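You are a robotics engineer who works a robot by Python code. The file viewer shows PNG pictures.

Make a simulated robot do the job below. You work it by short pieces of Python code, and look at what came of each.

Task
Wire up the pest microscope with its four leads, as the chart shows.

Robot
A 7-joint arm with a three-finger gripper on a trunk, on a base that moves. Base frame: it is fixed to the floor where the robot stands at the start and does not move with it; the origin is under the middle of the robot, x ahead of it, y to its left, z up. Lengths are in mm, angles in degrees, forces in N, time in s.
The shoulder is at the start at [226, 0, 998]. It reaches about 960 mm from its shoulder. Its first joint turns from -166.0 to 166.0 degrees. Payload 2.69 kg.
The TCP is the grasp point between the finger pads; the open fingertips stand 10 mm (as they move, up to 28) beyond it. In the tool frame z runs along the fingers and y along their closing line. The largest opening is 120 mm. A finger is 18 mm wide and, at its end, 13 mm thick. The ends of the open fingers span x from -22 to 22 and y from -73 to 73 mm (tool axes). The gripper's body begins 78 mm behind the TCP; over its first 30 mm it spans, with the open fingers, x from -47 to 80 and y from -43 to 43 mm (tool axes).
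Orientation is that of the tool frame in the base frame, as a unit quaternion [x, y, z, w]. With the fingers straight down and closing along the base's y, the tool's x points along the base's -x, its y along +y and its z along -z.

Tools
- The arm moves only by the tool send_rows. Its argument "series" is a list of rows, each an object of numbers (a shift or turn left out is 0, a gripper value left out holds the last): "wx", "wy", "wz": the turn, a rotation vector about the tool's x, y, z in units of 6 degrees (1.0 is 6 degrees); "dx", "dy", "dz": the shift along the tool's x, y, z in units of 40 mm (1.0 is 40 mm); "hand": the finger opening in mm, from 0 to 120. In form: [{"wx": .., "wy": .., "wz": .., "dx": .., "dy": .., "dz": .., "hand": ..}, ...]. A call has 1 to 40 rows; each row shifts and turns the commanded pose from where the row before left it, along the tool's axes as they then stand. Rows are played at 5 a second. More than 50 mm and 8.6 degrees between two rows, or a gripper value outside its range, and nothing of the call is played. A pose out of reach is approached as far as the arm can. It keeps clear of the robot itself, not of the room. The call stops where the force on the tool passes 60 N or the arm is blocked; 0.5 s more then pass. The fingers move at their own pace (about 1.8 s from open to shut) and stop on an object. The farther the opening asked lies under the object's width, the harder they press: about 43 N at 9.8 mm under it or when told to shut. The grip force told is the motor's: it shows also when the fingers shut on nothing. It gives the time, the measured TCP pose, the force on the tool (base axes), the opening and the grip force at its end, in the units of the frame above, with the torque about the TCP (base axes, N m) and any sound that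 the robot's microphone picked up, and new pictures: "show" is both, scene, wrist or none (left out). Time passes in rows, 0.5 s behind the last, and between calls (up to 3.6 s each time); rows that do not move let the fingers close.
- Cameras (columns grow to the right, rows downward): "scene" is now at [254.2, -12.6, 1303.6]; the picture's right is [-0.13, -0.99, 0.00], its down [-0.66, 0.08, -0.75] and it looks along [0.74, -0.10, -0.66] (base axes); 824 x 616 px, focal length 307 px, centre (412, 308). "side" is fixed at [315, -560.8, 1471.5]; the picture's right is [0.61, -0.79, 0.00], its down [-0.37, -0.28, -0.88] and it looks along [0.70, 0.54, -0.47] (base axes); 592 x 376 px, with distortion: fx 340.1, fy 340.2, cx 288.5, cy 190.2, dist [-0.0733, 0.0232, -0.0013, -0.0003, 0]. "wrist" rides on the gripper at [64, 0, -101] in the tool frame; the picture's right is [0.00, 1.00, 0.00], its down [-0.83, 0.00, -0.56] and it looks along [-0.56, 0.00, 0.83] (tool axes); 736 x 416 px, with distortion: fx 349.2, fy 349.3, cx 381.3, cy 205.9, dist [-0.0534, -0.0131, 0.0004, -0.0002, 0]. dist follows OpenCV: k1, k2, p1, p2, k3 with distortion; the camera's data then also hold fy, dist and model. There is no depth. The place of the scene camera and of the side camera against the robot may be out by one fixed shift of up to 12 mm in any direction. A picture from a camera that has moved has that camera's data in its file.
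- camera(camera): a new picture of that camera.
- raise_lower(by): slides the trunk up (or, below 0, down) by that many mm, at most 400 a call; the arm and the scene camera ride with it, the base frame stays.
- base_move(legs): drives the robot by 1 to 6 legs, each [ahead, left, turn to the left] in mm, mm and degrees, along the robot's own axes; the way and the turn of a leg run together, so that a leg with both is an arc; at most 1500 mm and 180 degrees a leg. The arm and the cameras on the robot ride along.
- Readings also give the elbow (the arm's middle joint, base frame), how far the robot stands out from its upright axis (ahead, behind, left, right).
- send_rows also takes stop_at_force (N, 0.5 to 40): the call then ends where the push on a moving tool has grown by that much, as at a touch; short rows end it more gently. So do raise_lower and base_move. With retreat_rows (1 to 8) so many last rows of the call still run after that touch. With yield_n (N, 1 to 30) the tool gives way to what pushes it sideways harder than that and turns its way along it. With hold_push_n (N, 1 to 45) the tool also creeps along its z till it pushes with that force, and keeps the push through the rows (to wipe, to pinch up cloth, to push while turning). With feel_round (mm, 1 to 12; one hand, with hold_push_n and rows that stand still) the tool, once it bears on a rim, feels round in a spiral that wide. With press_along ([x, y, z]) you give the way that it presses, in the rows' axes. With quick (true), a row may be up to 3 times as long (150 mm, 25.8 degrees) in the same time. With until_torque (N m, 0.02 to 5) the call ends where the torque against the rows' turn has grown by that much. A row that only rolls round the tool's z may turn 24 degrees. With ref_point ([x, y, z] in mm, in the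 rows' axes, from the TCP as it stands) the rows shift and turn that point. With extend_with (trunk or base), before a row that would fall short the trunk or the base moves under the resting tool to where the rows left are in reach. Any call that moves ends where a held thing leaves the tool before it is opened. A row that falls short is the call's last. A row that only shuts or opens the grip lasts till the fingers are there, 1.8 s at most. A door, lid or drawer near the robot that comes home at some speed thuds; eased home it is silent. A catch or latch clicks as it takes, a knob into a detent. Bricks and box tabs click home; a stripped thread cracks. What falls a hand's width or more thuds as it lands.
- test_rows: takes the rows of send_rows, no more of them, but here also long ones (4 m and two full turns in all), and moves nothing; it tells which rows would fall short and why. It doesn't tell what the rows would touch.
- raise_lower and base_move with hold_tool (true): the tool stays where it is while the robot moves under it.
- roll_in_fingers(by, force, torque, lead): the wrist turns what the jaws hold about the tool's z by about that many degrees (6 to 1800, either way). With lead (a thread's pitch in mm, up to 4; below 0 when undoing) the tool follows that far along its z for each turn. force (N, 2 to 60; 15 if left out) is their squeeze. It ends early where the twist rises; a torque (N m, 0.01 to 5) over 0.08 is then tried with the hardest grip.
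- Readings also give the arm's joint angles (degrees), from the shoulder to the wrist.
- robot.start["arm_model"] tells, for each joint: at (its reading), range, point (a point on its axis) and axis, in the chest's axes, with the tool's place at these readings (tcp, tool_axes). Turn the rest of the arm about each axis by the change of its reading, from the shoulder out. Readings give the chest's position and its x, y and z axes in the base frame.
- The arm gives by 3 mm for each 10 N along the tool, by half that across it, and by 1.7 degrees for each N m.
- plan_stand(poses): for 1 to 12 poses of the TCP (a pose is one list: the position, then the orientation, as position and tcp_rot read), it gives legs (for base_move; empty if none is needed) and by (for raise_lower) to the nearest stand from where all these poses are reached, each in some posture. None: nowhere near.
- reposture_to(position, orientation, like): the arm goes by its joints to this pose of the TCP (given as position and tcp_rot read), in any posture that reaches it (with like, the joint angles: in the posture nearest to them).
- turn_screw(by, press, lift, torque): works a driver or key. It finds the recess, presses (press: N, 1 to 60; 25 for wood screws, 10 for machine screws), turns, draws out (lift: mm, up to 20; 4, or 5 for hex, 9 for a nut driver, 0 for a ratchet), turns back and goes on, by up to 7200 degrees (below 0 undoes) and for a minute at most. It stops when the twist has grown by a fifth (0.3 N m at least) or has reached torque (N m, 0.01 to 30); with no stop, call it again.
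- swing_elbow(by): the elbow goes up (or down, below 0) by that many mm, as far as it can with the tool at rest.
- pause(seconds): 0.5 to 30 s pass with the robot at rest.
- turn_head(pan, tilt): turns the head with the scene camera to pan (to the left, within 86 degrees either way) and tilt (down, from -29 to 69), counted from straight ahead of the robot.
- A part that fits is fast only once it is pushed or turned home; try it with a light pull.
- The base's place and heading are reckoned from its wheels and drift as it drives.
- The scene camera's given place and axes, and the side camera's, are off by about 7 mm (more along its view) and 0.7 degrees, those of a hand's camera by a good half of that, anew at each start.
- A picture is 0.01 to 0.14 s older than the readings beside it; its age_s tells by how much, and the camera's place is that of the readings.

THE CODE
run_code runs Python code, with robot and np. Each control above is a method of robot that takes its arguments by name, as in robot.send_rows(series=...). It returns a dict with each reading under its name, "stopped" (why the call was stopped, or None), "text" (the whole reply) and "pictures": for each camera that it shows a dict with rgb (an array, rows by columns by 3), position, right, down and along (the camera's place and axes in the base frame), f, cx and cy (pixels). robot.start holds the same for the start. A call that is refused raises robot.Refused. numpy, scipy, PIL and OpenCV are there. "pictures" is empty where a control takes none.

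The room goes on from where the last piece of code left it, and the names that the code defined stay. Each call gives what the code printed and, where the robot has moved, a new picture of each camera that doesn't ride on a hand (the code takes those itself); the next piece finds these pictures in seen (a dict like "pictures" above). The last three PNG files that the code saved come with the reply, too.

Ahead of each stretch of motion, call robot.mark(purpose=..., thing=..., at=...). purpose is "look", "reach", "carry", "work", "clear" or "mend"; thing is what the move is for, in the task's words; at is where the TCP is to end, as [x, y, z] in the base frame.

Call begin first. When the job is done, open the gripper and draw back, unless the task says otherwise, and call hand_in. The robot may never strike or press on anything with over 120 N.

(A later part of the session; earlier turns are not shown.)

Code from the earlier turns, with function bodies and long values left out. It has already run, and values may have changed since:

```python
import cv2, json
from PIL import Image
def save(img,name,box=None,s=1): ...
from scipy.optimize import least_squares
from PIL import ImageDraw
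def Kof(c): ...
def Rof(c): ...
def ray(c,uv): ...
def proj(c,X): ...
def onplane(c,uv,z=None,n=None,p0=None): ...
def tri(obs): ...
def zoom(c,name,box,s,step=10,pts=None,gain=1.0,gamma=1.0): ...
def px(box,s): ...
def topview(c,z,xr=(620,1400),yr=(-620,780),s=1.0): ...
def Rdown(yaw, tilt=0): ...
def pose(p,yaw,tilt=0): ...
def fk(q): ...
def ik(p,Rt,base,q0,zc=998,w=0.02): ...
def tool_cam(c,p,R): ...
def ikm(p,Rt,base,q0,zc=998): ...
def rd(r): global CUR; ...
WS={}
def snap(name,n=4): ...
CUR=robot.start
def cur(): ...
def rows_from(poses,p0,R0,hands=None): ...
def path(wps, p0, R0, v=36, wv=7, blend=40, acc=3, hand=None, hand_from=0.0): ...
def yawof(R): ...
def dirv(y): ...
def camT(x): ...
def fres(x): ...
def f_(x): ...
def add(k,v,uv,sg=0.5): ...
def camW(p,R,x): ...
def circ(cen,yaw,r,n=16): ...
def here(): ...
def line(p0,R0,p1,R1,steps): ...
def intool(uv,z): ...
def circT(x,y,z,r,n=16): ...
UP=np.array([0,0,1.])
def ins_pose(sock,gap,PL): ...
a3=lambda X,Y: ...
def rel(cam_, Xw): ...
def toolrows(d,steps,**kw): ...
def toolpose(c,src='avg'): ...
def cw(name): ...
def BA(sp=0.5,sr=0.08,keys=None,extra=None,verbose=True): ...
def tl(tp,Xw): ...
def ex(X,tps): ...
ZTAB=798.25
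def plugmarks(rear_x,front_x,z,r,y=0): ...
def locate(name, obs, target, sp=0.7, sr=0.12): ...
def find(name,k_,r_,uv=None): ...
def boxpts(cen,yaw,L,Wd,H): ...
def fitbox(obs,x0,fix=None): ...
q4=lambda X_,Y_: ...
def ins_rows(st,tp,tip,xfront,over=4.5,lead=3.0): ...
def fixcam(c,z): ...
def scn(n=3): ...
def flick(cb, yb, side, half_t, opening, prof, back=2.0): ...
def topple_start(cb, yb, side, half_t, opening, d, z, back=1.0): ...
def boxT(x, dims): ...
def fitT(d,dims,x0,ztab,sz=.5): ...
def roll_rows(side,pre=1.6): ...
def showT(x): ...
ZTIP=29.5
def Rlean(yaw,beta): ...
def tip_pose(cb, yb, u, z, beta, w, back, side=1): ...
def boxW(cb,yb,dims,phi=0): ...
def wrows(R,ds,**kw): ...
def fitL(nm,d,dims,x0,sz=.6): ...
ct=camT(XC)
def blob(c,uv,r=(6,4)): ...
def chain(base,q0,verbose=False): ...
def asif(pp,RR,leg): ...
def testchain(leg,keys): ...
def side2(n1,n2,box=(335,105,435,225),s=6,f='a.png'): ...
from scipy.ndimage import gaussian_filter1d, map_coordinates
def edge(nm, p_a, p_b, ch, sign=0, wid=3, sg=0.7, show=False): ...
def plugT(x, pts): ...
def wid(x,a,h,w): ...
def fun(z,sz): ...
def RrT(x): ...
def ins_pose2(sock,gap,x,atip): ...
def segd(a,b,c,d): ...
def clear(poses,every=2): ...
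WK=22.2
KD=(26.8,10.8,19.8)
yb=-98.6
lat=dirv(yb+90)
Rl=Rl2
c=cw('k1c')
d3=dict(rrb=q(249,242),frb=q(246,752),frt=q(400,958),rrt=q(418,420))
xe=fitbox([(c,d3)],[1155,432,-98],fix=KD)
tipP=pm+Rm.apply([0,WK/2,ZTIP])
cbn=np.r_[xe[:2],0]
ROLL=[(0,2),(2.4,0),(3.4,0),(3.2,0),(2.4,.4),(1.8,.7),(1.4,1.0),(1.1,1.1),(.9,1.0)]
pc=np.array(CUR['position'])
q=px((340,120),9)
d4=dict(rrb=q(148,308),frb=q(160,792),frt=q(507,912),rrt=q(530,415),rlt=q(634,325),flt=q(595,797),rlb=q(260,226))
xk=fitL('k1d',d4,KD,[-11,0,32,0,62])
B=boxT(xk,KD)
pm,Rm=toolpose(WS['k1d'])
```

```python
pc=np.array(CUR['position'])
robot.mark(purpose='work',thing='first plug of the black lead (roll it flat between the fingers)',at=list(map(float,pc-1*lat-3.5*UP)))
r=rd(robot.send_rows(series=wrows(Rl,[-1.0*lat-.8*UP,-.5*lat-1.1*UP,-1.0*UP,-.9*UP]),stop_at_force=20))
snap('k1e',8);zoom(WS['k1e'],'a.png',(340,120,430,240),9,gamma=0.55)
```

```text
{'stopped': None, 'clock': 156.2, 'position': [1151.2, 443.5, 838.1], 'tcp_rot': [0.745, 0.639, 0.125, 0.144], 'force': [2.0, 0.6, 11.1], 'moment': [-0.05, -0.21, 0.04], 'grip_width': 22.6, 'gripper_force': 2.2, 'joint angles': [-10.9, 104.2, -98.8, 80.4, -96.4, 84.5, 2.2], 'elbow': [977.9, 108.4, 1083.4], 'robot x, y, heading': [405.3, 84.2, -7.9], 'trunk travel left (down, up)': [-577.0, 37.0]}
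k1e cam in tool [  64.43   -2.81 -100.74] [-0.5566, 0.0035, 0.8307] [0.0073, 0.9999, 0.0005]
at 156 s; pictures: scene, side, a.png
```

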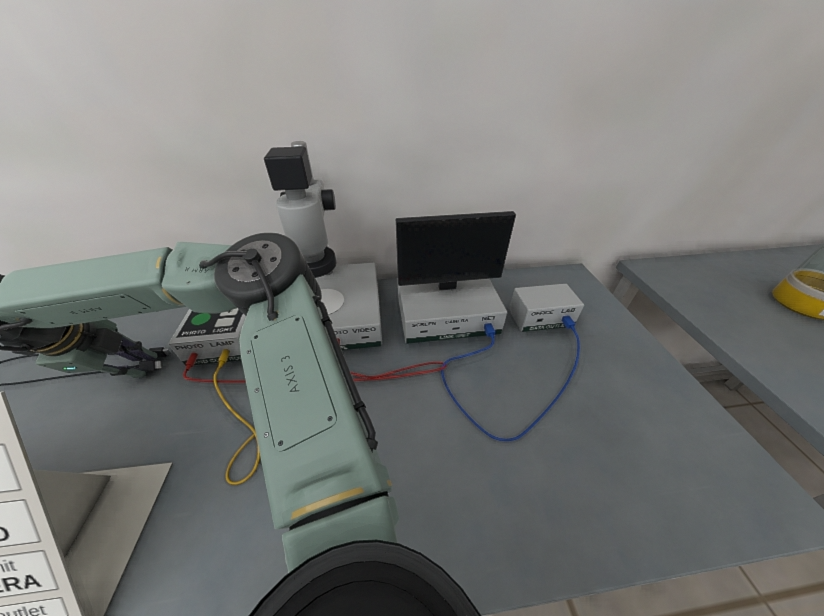

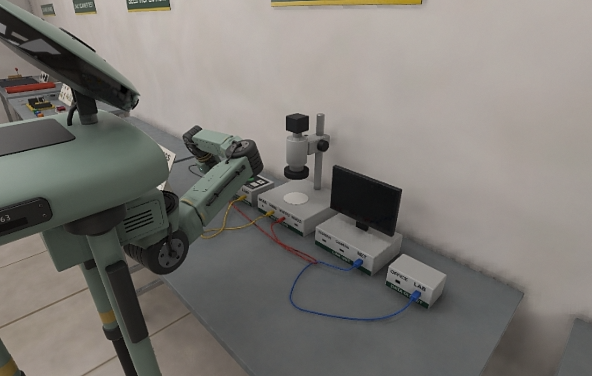

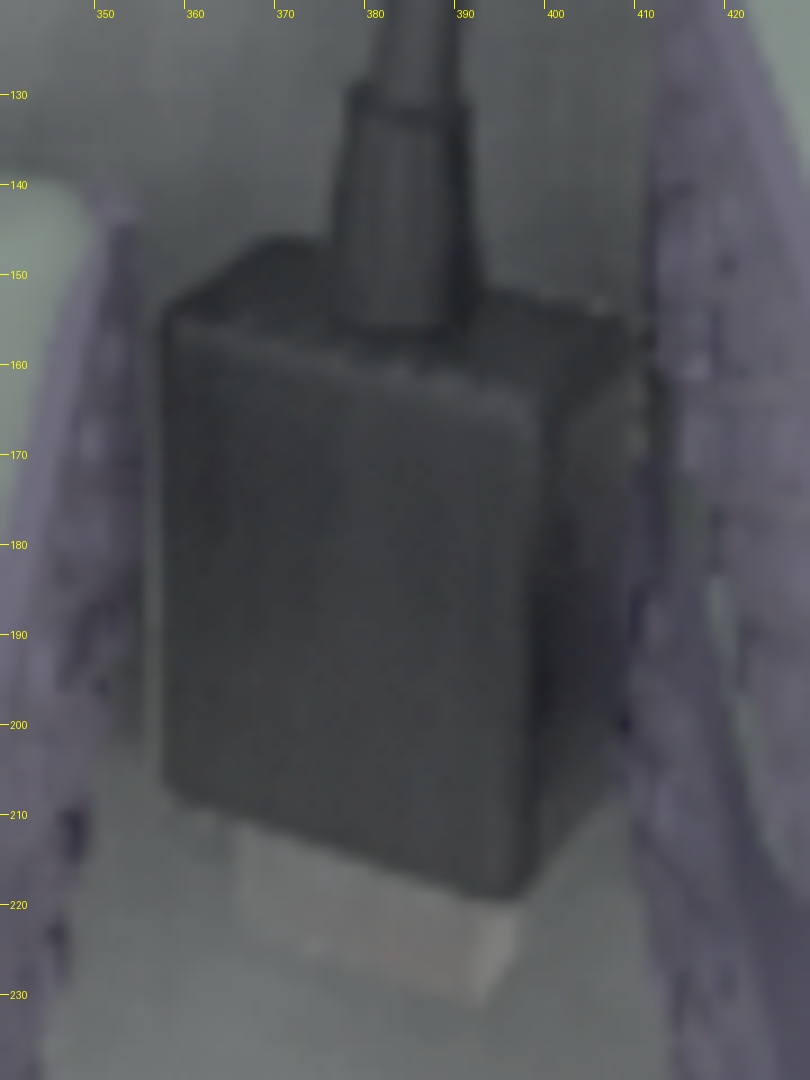

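```python
r=rd(robot.send_rows(series=wrows(Rl,[-1.2*lat-.2*UP,-1.2*lat-.5*UP])+[{}]))
snap('k1f',8);zoom(WS['k1f'],'a.png',(340,120,430,240),9,gamma=0.55)
```

```text
{'stopped': None, 'clock': 156.9, 'position': [1150.3, 443.1, 837.5], 'tcp_rot': [0.743, 0.64, 0.126, 0.147], 'force': [3.4, 1.1, 9.8], 'moment': [-0.1, -0.17, 0.02], 'grip_width': 22.6, 'gripper_force': 3.3, 'joint angles': [-10.9, 104.3, -98.8, 80.8, -96.7, 84.4, 2.6], 'elbow': [977.9, 108.4, 1083.4], 'robot x, y, heading': [405.4, 84.2, -7.9], 'trunk travel left (down, up)': [-577.0, 37.0]}
k1f cam in tool [  64.08   -1.65 -101.39] [-0.5546, 0.0013, 0.8322] [0.0025, 1.0, 0.0001]
at 157 s; pictures: scene, side, a.png
```

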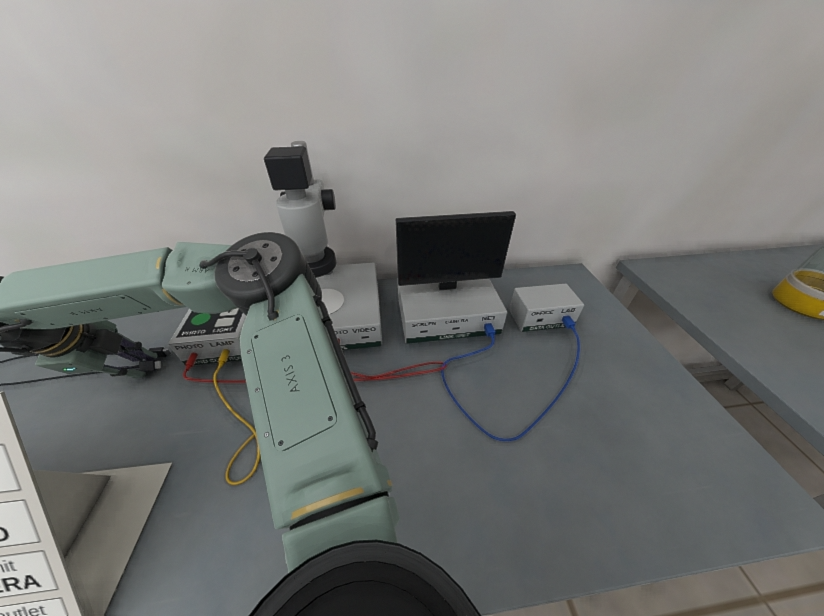

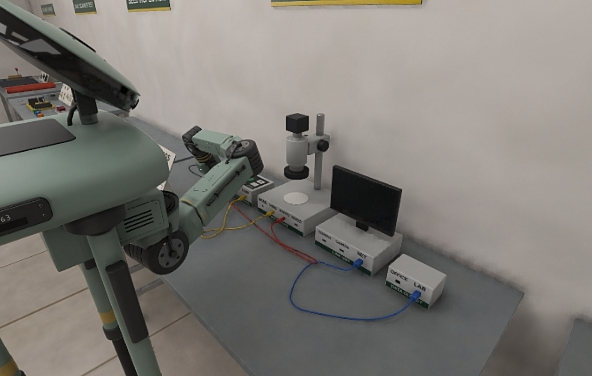

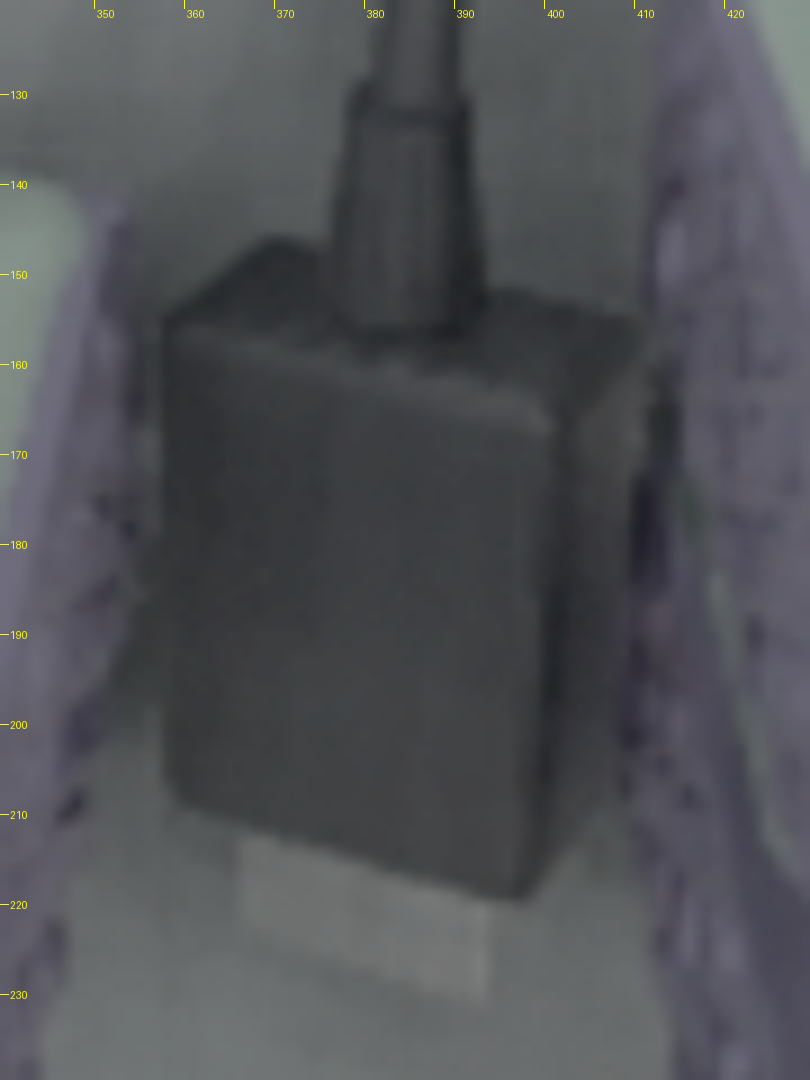

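```python
pc=np.array(CUR['position'])
robot.mark(purpose='work',thing='first plug of the black lead (roll it flat between the fingers)',at=list(map(float,pc+3*lat-3*UP)))
r=rd(robot.send_rows(series=wrows(Rl,[1.0*lat-.5*UP,1.2*lat-.8*UP,1.1*lat-.9*UP])+[{}]))
snap('k1g',8);zoom(WS['k1g'],'a.png',(340,120,430,240),9,gamma=0.55)
```

```text
{'stopped': None, 'clock': 157.8, 'position': [1150.1, 443.9, 836.1], 'tcp_rot': [0.745, 0.639, 0.122, 0.145], 'force': [-3.8, -3.0, 12.7], 'moment': [-0.12, 0.04, -0.02], 'grip_width': 22.6, 'gripper_force': 2.6, 'joint angles': [-11.2, 104.1, -98.9, 79.9, -96.3, 84.6, 2.0], 'elbow': [978.4, 109.5, 1081.5], 'robot x, y, heading': [405.2, 84.1, -7.9], 'trunk travel left (down, up)': [-577.0, 37.0]}
k1g cam in tool [  63.75    0.   -101.41] [-0.556, 0.0019, 0.8312] [0.0064, 1.0, 0.002]
at 158 s; pictures: scene, side, a.png
```

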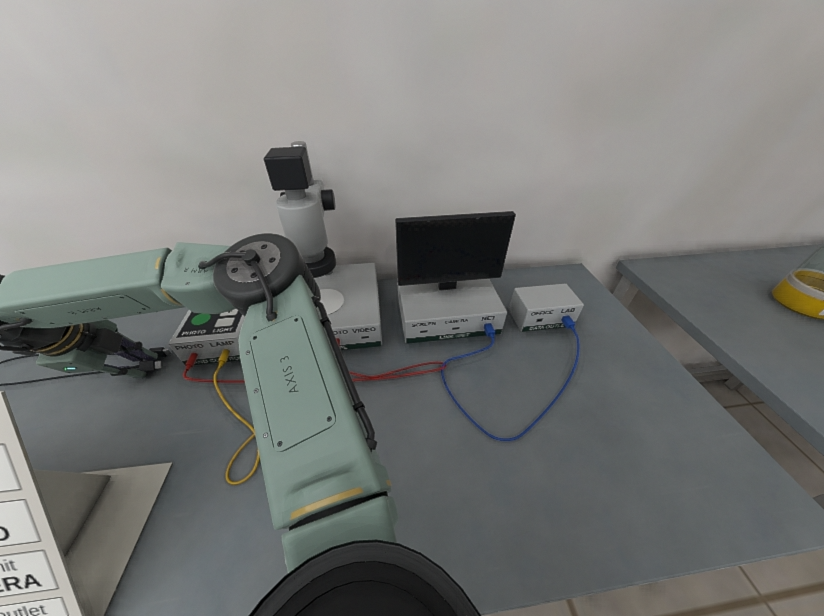

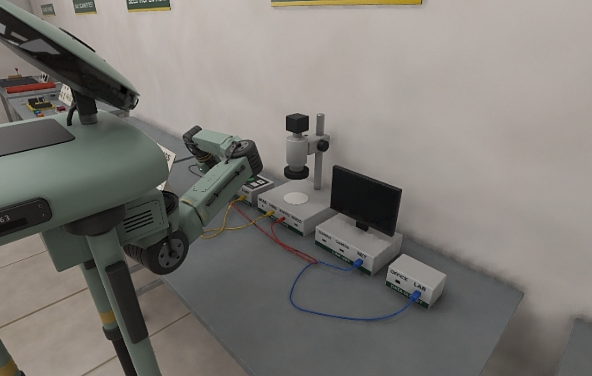

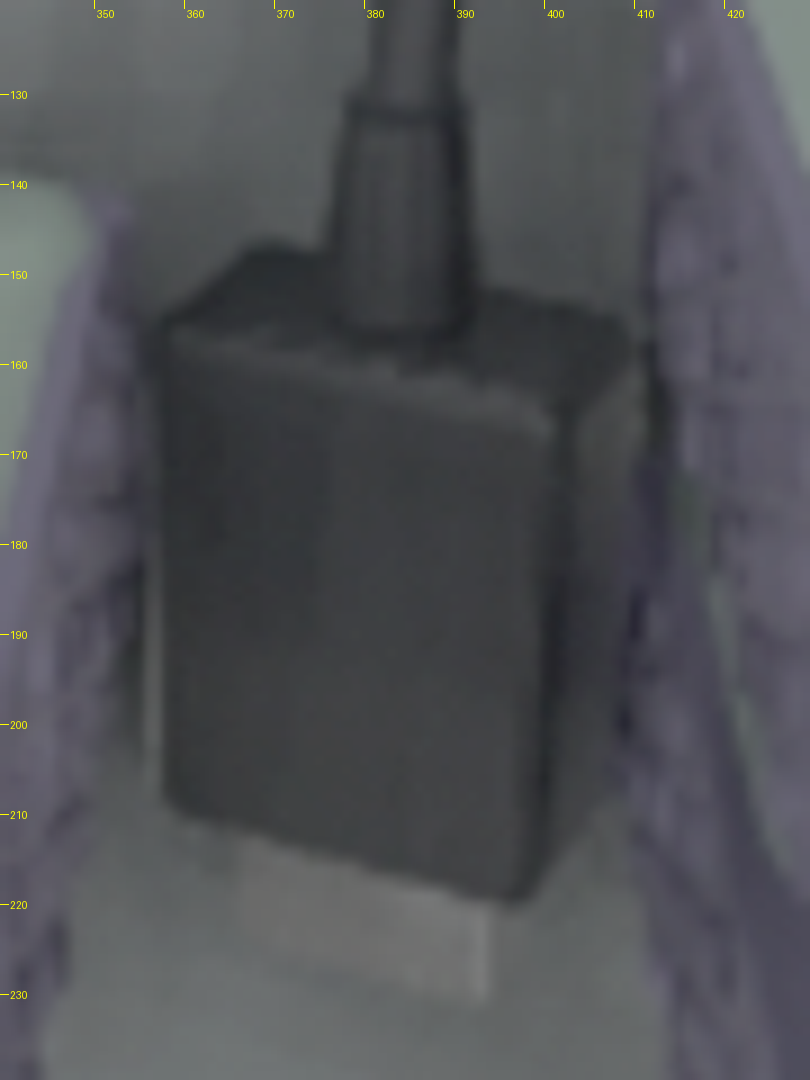

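```python
pm,Rm=toolpose(WS['k1g']);piv_t=np.array([-11,-6.1,39.5]);Pp=pm+Rl.apply(piv_t)
poses=[]
for be,dn,la in ((21,0,-1.6),(18.8,.3,-3.3),(16.5,.8,-4.9),(15.3,1.3,-6.2),(15,1.7,-7.2)):
    Rk=Rlean(yb,be);poses.append((Pp-dn*UP+la*lat-Rk.apply(piv_t),Rk))
rows=rows_from(poses,pm,Rl)+[{}]
robot.mark(purpose='mend',thing='first plug of the black lead (ease its corner past the fingertip)',at=list(map(float,poses[-1][0])))
r=rd(robot.send_rows(series=rows,stop_at_force=22));Rl=poses[-1][1]
snap('k1h',8);zoom(WS['k1h'],'a.png',(340,120,430,240),9,gamma=0.55)
```

```text
{'stopped': None, 'clock': 159.2, 'position': [1152.5, 442.7, 837.0], 'tcp_rot': [0.751, 0.646, 0.091, 0.102], 'force': [6.4, -0.1, 16.0], 'moment': [-0.16, -0.32, 0.06], 'grip_width': 23.8, 'gripper_force': 5.9, 'joint angles': [-11.0, 102.6, -96.7, 75.6, -91.7, 85.6, -2.9], 'elbow': [981.3, 107.2, 1074.2], 'robot x, y, heading': [405.3, 84.2, -7.9], 'trunk travel left (down, up)': [-577.0, 37.0]}
k1h cam in tool [  64.97   -1.81 -100.74] [-0.5557, 0.0019, 0.8314] [0.0044, 1.0, 0.0006]
at 159 s; pictures: scene, side, a.png
```

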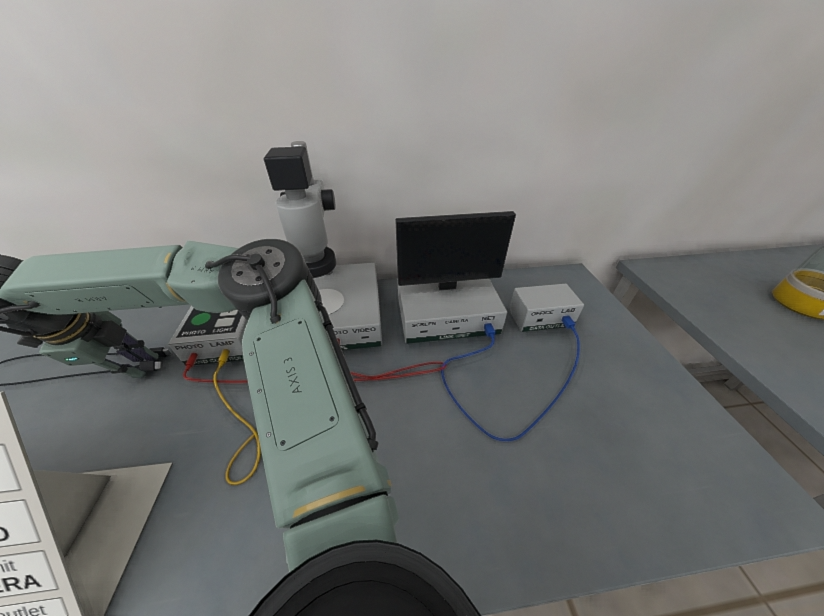

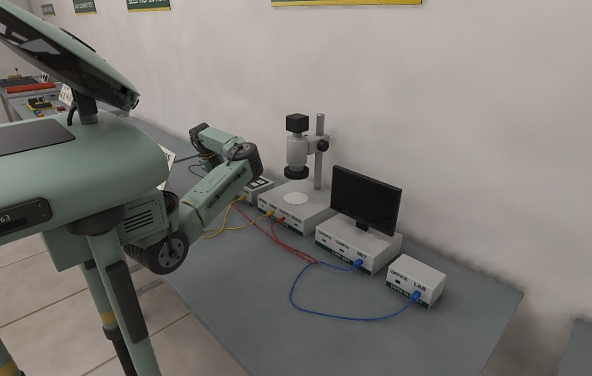

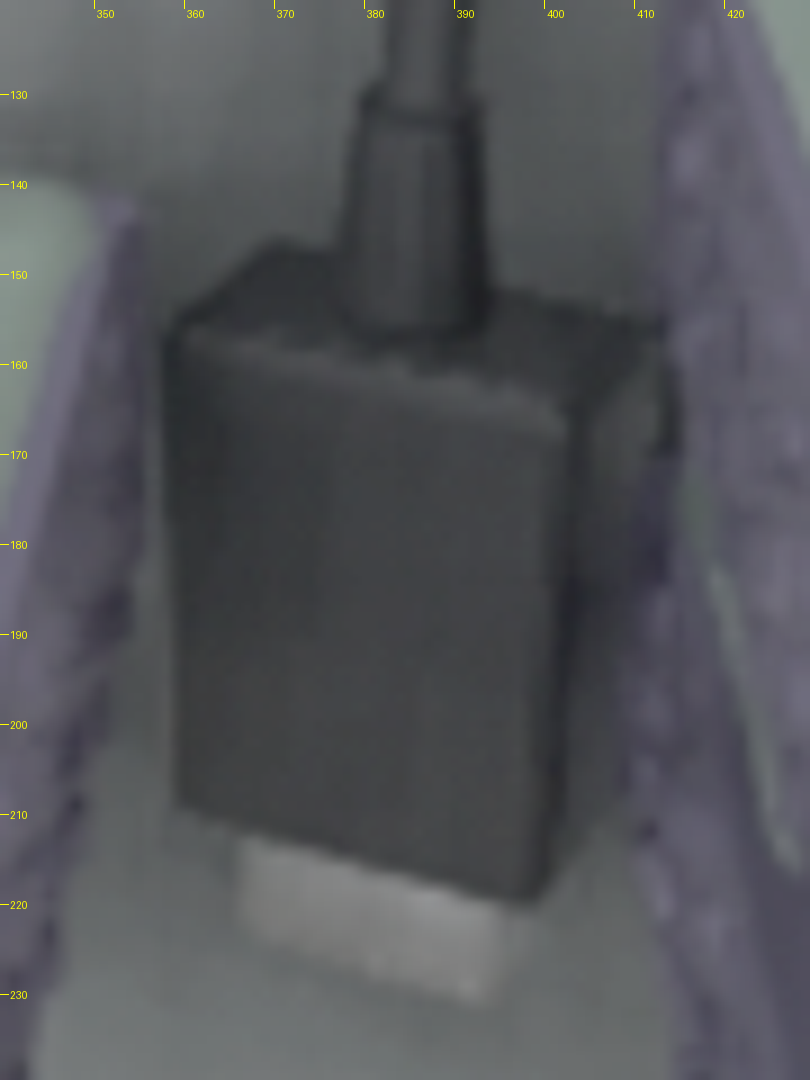

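```python
def reg(n1,n2,box):
    x0,y0,x1,y1=box
    def g(nm):
        im=WS[nm]['rgb'].astype(np.float32);a=(im[...,1]-im[...,2])/(im.mean(2)+8);return cv2.GaussianBlur(a,(0,0),.8)
    A=g(n1);Bm=g(n2);Y,X=np.mgrid[y0:y1,x0:x1].astype(float)
    def f(z): return (z[2]*map_coordinates(Bm,[Y+z[1],X+z[0]],order=1)+z[3]-A[y0:y1,x0:x1]).ravel()
    return np.round(least_squares(f,[0.1,0.1,1,0],x_scale=[1,1,.1,.01]).x[:2],2)
for nm in ('k1b','k1d','k1e','k1f','k1g','k1h'):
    print(nm,'right tip',reg('k1a',nm,(330,134,354,185)),'left rear tip',reg('k1a',nm,(414,104,445,150)),'left front',reg('k1a',nm,(409,172,428,220)))
ims=[zoom(WS[nm],None,(335,130,375,215),7,gamma=.5) for nm in ('k1b','k1d','k1e','k1f','k1g','k1h')]
im=Image.new('RGB',(6*280,595))
for i,a in enumerate(ims): im.paste(a,(280*i,0))
im.save('a.png')
save(WS['k1h']['rgb'],'b.png',s=1.5)
S=scn(6);zoom(S,'c.png',(110,335,180,390),14,gamma=.7)
```

```text
k1b right tip [-0.02  0.07] left rear tip [0.1 0.1] left front [0.04 0.13]
k1d right tip [-0.05  0.1 ] left rear tip [0.19 0.06] left front [0.19 0.04]
k1e right tip [-0.41  0.  ] left rear tip [ 0.74 -0.  ] left front [0.57 0.  ]
k1f right tip [-0.97 -0.  ] left rear tip [1.27 0.02] left front [ 0.99 -0.07]
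k1g right tip [-0.83 -0.04] left rear tip [ 0.92 -0.01] left front [ 0.79 -0.04]
k1h right tip [-0.63 -0.15] left rear tip [ 1.71 -0.03] left front [1.56 0.06]
at 159 s; pictures: a.png, b.png, c.png
```

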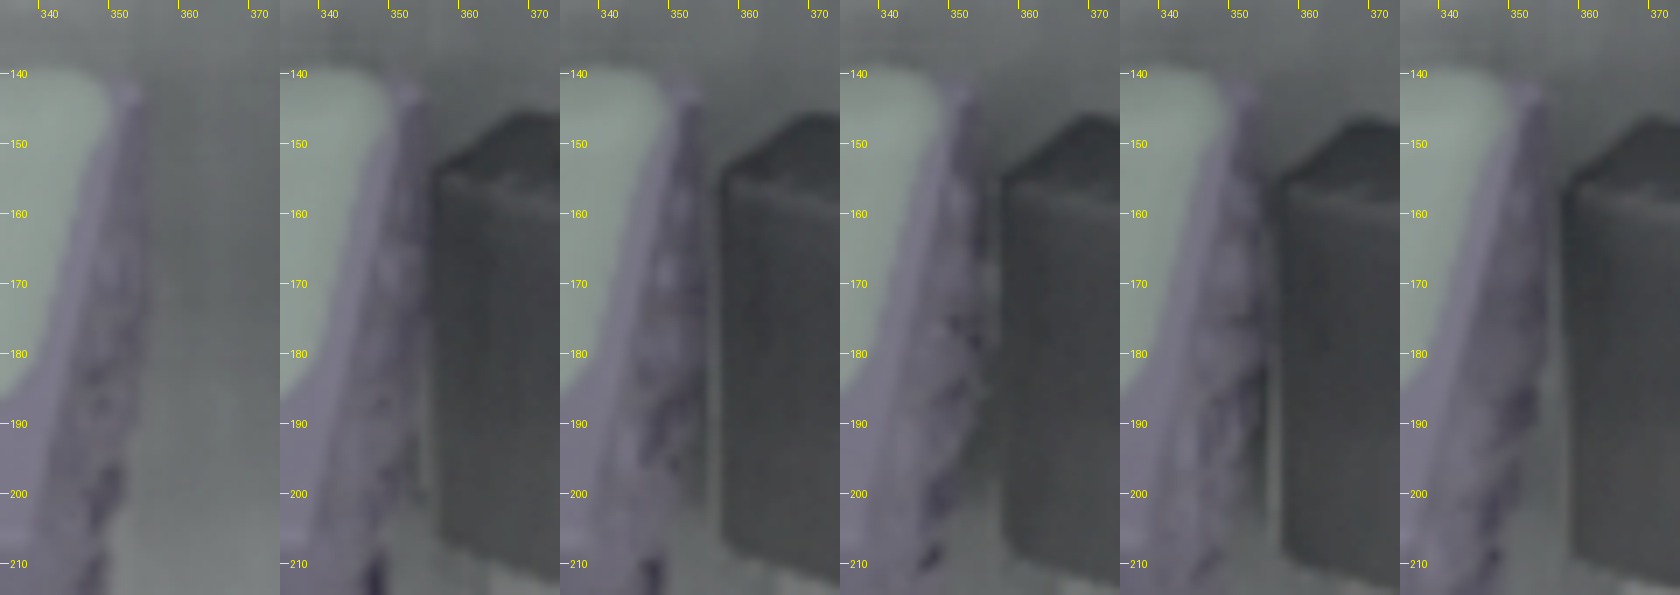

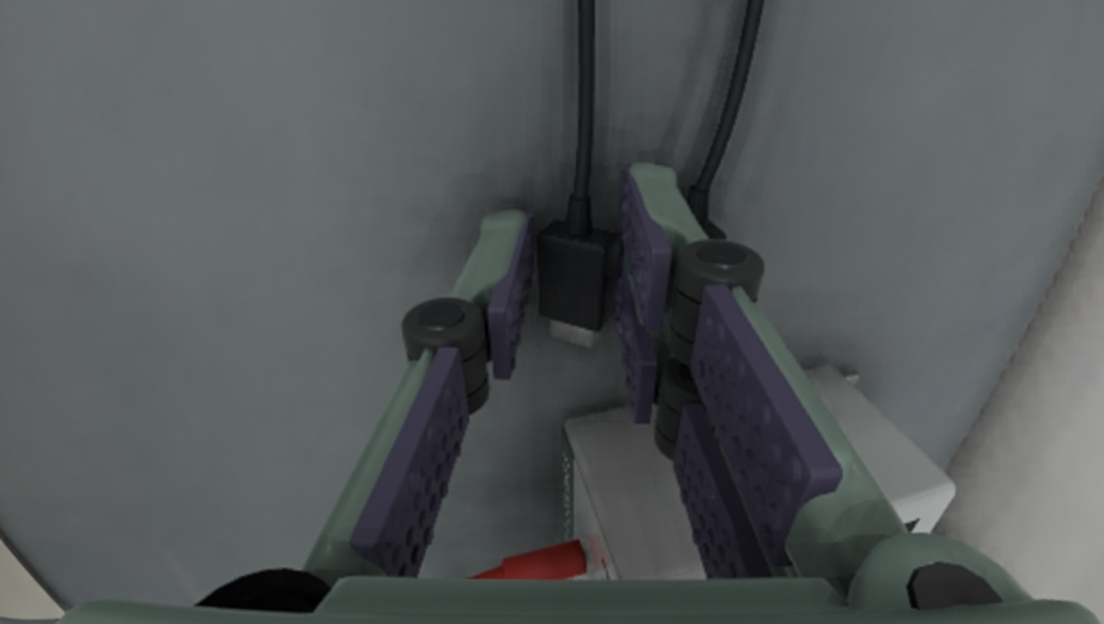

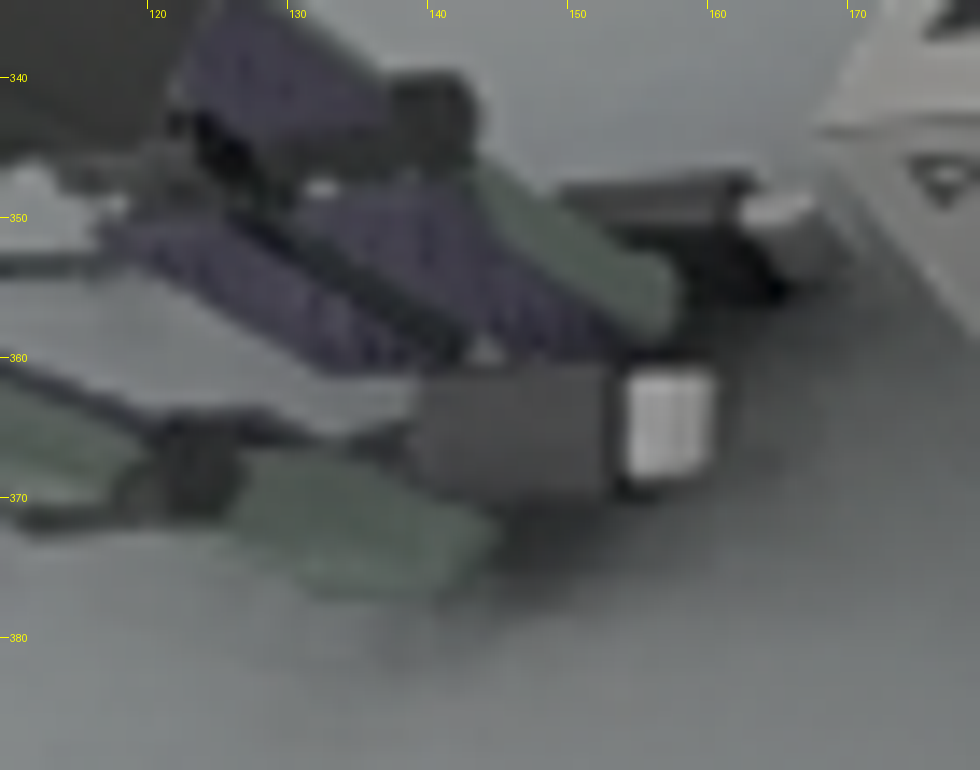

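```python
pm,Rm=toolpose(WS['k1h']);Pp=pm+Rl.apply(piv_t)
poses=[]
for be,dn,la in ((16.5,0,-.6),(19.5,.2,-1.3),(22.3,.6,-1.9),(23.8,1.2,-2.4),(24,1.9,-2.9),(24,2.5,-3.3)):
    Rk=Rlean(yb,be);poses.append((Pp-dn*UP+la*lat-Rk.apply(piv_t),Rk))
rows=rows_from(poses,pm,Rl)+[{}]
robot.mark(purpose='mend',thing='first plug of the black lead (ease its corner past the fingertip)',at=list(map(float,poses[-1][0])))
r=rd(robot.send_rows(series=rows,stop_at_force=18));Rl=poses[-1][1]
snap('k1i',8);zoom(WS['k1i'],'a.png',(340,120,430,240),9,gamma=0.55)
nm='k1i';print(nm,'right tip',reg('k1a',nm,(330,134,354,185)),'left rear tip',reg('k1a',nm,(414,104,445,150)),'left front',reg('k1a',nm,(409,172,428,220)))
```

```text
{'stopped': None, 'clock': 160.8, 'position': [1142.3, 445.1, 832.6], 'tcp_rot': [0.742, 0.638, 0.138, 0.156], 'force': [4.9, -0.7, 14.2], 'moment': [-0.08, -0.01, 0.06], 'grip_width': 24.3, 'gripper_force': 6.8, 'joint angles': [-10.7, 104.7, -99.6, 83.6, -98.3, 83.9, 5.5], 'elbow': [977.5, 101.6, 1085.5], 'robot x, y, heading': [405.3, 84.2, -7.9], 'trunk travel left (down, up)': [-577.0, 37.0]}
k1i cam in tool [  64.02   -1.99 -101.43] [-0.5565, 0.0024, 0.8309] [0.0064, 1.0001, 0.0014]
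k1i right tip [1.6  0.03] left rear tip [ 1.37 -0.1 ] left front [ 1.39 -0.05]
at 161 s; pictures: scene, side, a.png
```

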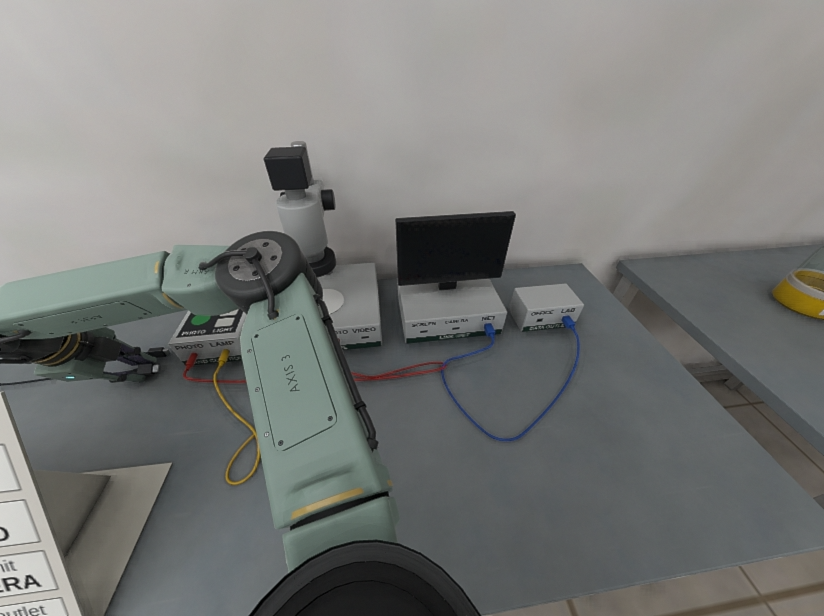

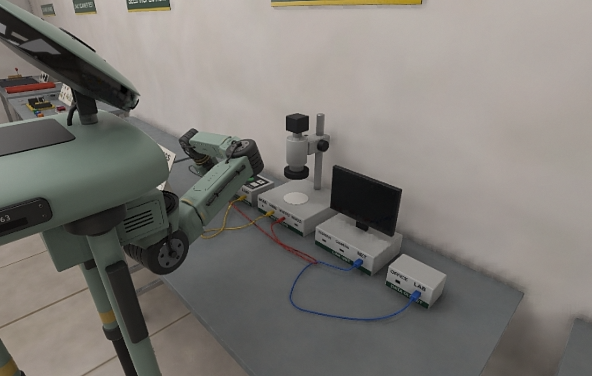

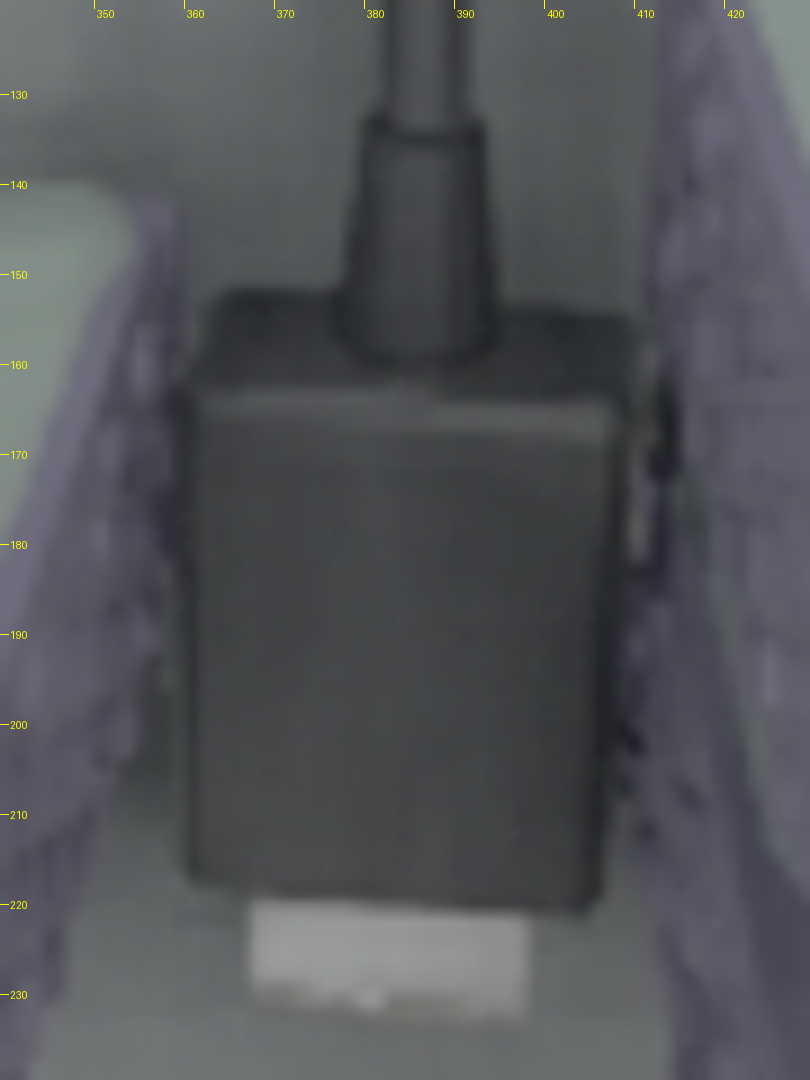

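```python
pc=np.array(CUR['position'])
robot.mark(purpose='reach',thing='first plug of the black lead (grip firmly)',at=list(map(float,pc+3*UP)))
r=rd(robot.send_rows(series=wrows(Rl,[2.5*UP+1.2*lat],hand=10)+wrows(Rl,[4*UP+1.2*lat,3*UP])+[{}]))
snap('k1j',10);zoom(WS['k1j'],'a.png',(340,120,430,240),9,gamma=0.55)
```

```text
{'stopped': None, 'clock': 161.9, 'position': [1142.1, 446.2, 835.2], 'tcp_rot': [0.742, 0.638, 0.134, 0.156], 'force': [0.6, 0.7, -0.1], 'moment': [0.01, -0.01, -0.01], 'grip_width': 22.0, 'gripper_force': 40.5, 'joint angles': [-11.1, 104.8, -99.5, 82.9, -97.8, 84.2, 4.9], 'elbow': [974.5, 109.4, 1086.0], 'robot x, y, heading': [405.3, 84.2, -7.9], 'trunk travel left (down, up)': [-577.0, 37.0]}
k1j cam in tool [  64.7    -0.04 -101.19] [-0.5558, 0.0032, 0.8313] [0.005, 1.0, -0.0005]
at 162 s; pictures: scene, side, a.png
```

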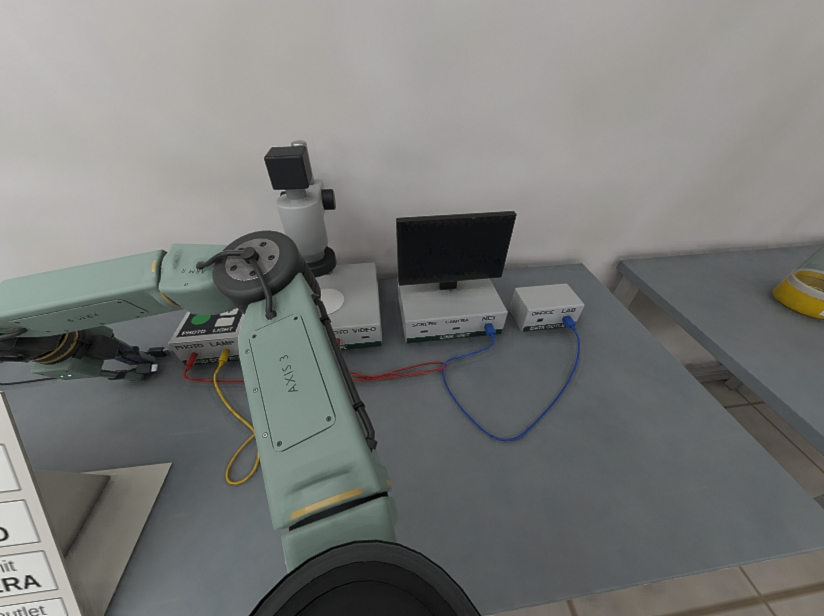

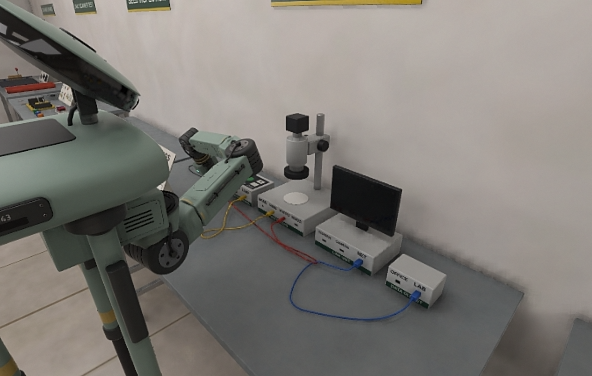

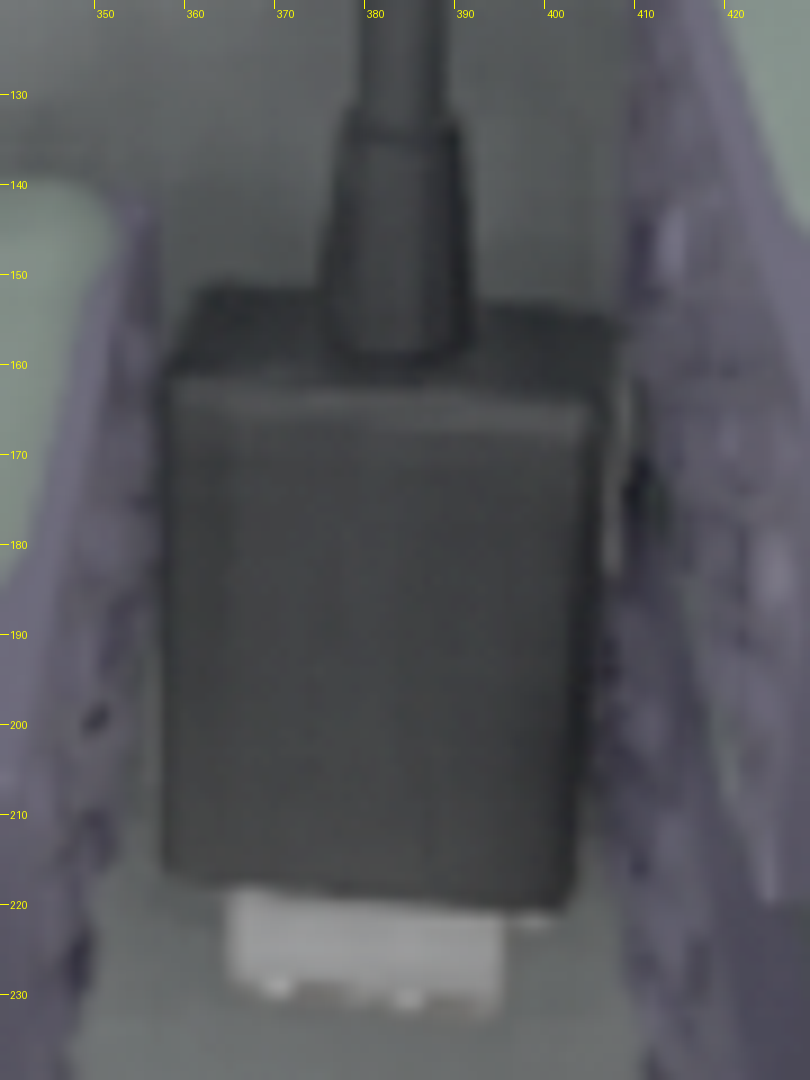

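```python
def rays_t(uv):
    uv=np.asarray(uv,float).reshape(-1,1,2);xn=cv2.undistortPoints(uv,Kof(ct),np.array(ct['dist'],float)).reshape(-1,2)
    V=np.c_[xn,np.ones(len(xn))]@Rof(ct);return ct['position'],V/np.linalg.norm(V,axis=1)[:,None]
def sil(x,dims,r_,V):
    o=ct['position'];Ri=RrT(x).inv();oo=Ri.apply(o-np.array(x[:3]));VV=Ri.apply(V);h=np.array(dims)/2-r_
    def sd(t):
        q_=np.abs(oo+VV*t[:,None])-h;return np.linalg.norm(np.maximum(q_,0),axis=1)+np.minimum(q_.max(1),0)-r_
    t0=-(VV@oo);lo=t0-22;hi=t0+22
    for i in range(34):
        a=lo+(hi-lo)*.382;b=lo+(hi-lo)*.618;m=sd(a)<sd(b);hi=np.where(m,b,hi);lo=np.where(m,lo,a)
    return sd((lo+hi)/2)
def silpts(nm,x,dims,r_,rng=2.5,con=10):
    us=np.arange(340,430,.5);vs=np.arange(115,240,.5);U_,V_=np.meshgrid(us,vs)
    D=sil(x,dims,r_,rays_t(np.c_[U_.ravel(),V_.ravel()])[1]).reshape(U_.shape)
    cs=max(cv2.findContours((D<0).astype(np.uint8),cv2.RETR_EXTERNAL,cv2.CHAIN_APPROX_NONE)[0],key=len)[::3,0]
    gy_,gx_=np.gradient(D);im=WS[nm]['rgb'].astype(float);g=im.mean(2);out=[]
    bo=proj(ct,plugT(x,[[-13,0,0],[-24,0,0]]))
    for i,j in cs:
        p_=np.array([us[i],vs[j]]);n_=np.array([gx_[j,i],gy_[j,i]]);n_/=np.linalg.norm(n_)+1e-9
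        e=(bo[1]-bo[0]);tt=np.clip((p_-bo[0])@e/(e@e),0,1)
        if np.linalg.norm(p_-bo[0]-tt*e)<11.5: continue
        t=np.arange(-rng-2,rng+2.01,.1);P_=p_+t[:,None]*n_;pr=map_coordinates(g,[P_[:,1],P_[:,0]],order=3)
        dd=gaussian_filter1d(pr,6,order=1,mode='nearest');k_=20+np.argmax(dd[20:-20]);e_=P_[k_]
        o_=np.array([map_coordinates(im[...,ch],[[e_[1]+2.5*n_[1]],[e_[0]+2.5*n_[0]]],order=1)[0] for ch in range(3)])
        o2=np.array([map_coordinates(im[...,ch],[[e_[1]+4*n_[1]],[e_[0]+4*n_[0]]],order=1)[0] for ch in range(3)])
        if o_.mean()-pr[max(k_-20,0)]>con and o_[2]-o_[1]<1.5 and o2[2]-o2[1]<3 and 20<k_<len(t)-21: out.append(e_)
    return np.array(out)
names=['k1a','k1b','k1c','k1d','k1e','k1f','k1g','k1h','k1i','k1j']
KF=np.array([26.9,20.0,11.0]);X0s={}
for nm in ('k1a','k1b','k1c'):
    p_,R_=toolpose(WS[nm]);cc=R_.inv().apply(cbn+[0,0,ZTAB+10]-p_);X0s[nm]=np.r_[cc,0,-68,0]
X0s['k1a'][:3]+=[0,0,0]
for nm,yy_,ro in (('k1d',0,-28.6),('k1e',.3,-28),('k1f',.6,-26.5),('k1g',.4,-26),('k1h',1,-25.5)): X0s[nm]=np.array([-11.2,yy_,30.3,-.7,ro,0])
X0s['k1i']=np.array([-11.2,1.3,26.3,-.3,-5.5,0]);X0s['k1j']=np.array([-11.2,.2,26.3,-.5,-6.5,0])
PTS={}
for nm in names:
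    x=X0s[nm].copy()
    for it in range(3):
        pts=silpts(nm,x,KF,1.0,rng=3.5 if it==0 else 2);V=rays_t(pts)[1];xp=X0s[nm]
        x=least_squares(lambda z:np.r_[sil(z,KF,1.0,V)/.2,(z-xp)/[2,2,1,2,4,1.5]],x,loss='soft_l1').x
    X0s[nm]=x;PTS[nm]=pts;print(nm,len(pts),x,np.std(sil(x,KF,1.0,V)).round(2))
ims=[zoom(WS[nm],None,(345,120,425,235),4,gamma=.55,step=50) for nm in names]
im=Image.new('RGB',(5*320,920))
for i,(a,nm) in enumerate(zip(ims,names)):
    dr=ImageDraw.Draw(a)
    for u_,v_ in PTS[nm]: X_,Y_=(u_-345+.5)*4,(v_-120+.5)*4;dr.ellipse([X_-1,Y_-1,X_+1,Y_+1],fill=(0,255,0))
    im.paste(a,(320*(i%5),460*(i//5)))
im.save('a.png')
```

```text
k1a 59 [ -9.95   3.56  48.93  -0.67 -67.77   0.08] 0.12
k1b 54 [ -8.66   5.77  40.48  -0.27 -67.8    0.17] 0.07
k1c 57 [-10.     7.19  37.97  -0.14 -67.88   0.29] 0.09
k1d 51 [-10.38  -0.22  29.2   -0.31 -30.08  -0.28] 0.12
k1e 51 [-10.43   0.18  28.99  -0.91 -29.06  -0.91] 0.1
k1f 50 [-10.2    0.44  28.47  -1.46 -26.53  -1.12] 0.12
k1g 54 [-10.22   0.28  28.21  -0.91 -25.77  -1.81] 0.12
k1h 61 [-10.27   0.86  28.19  -0.88 -26.25  -1.8 ] 0.14
k1i 50 [-9.65  1.18 24.08 -1.9  -3.77 -1.47] 0.14
k1j 49 [-9.85 -0.15 24.87  0.01 -8.69 -2.54] 0.14
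at 162 s; pictures: a.png
```

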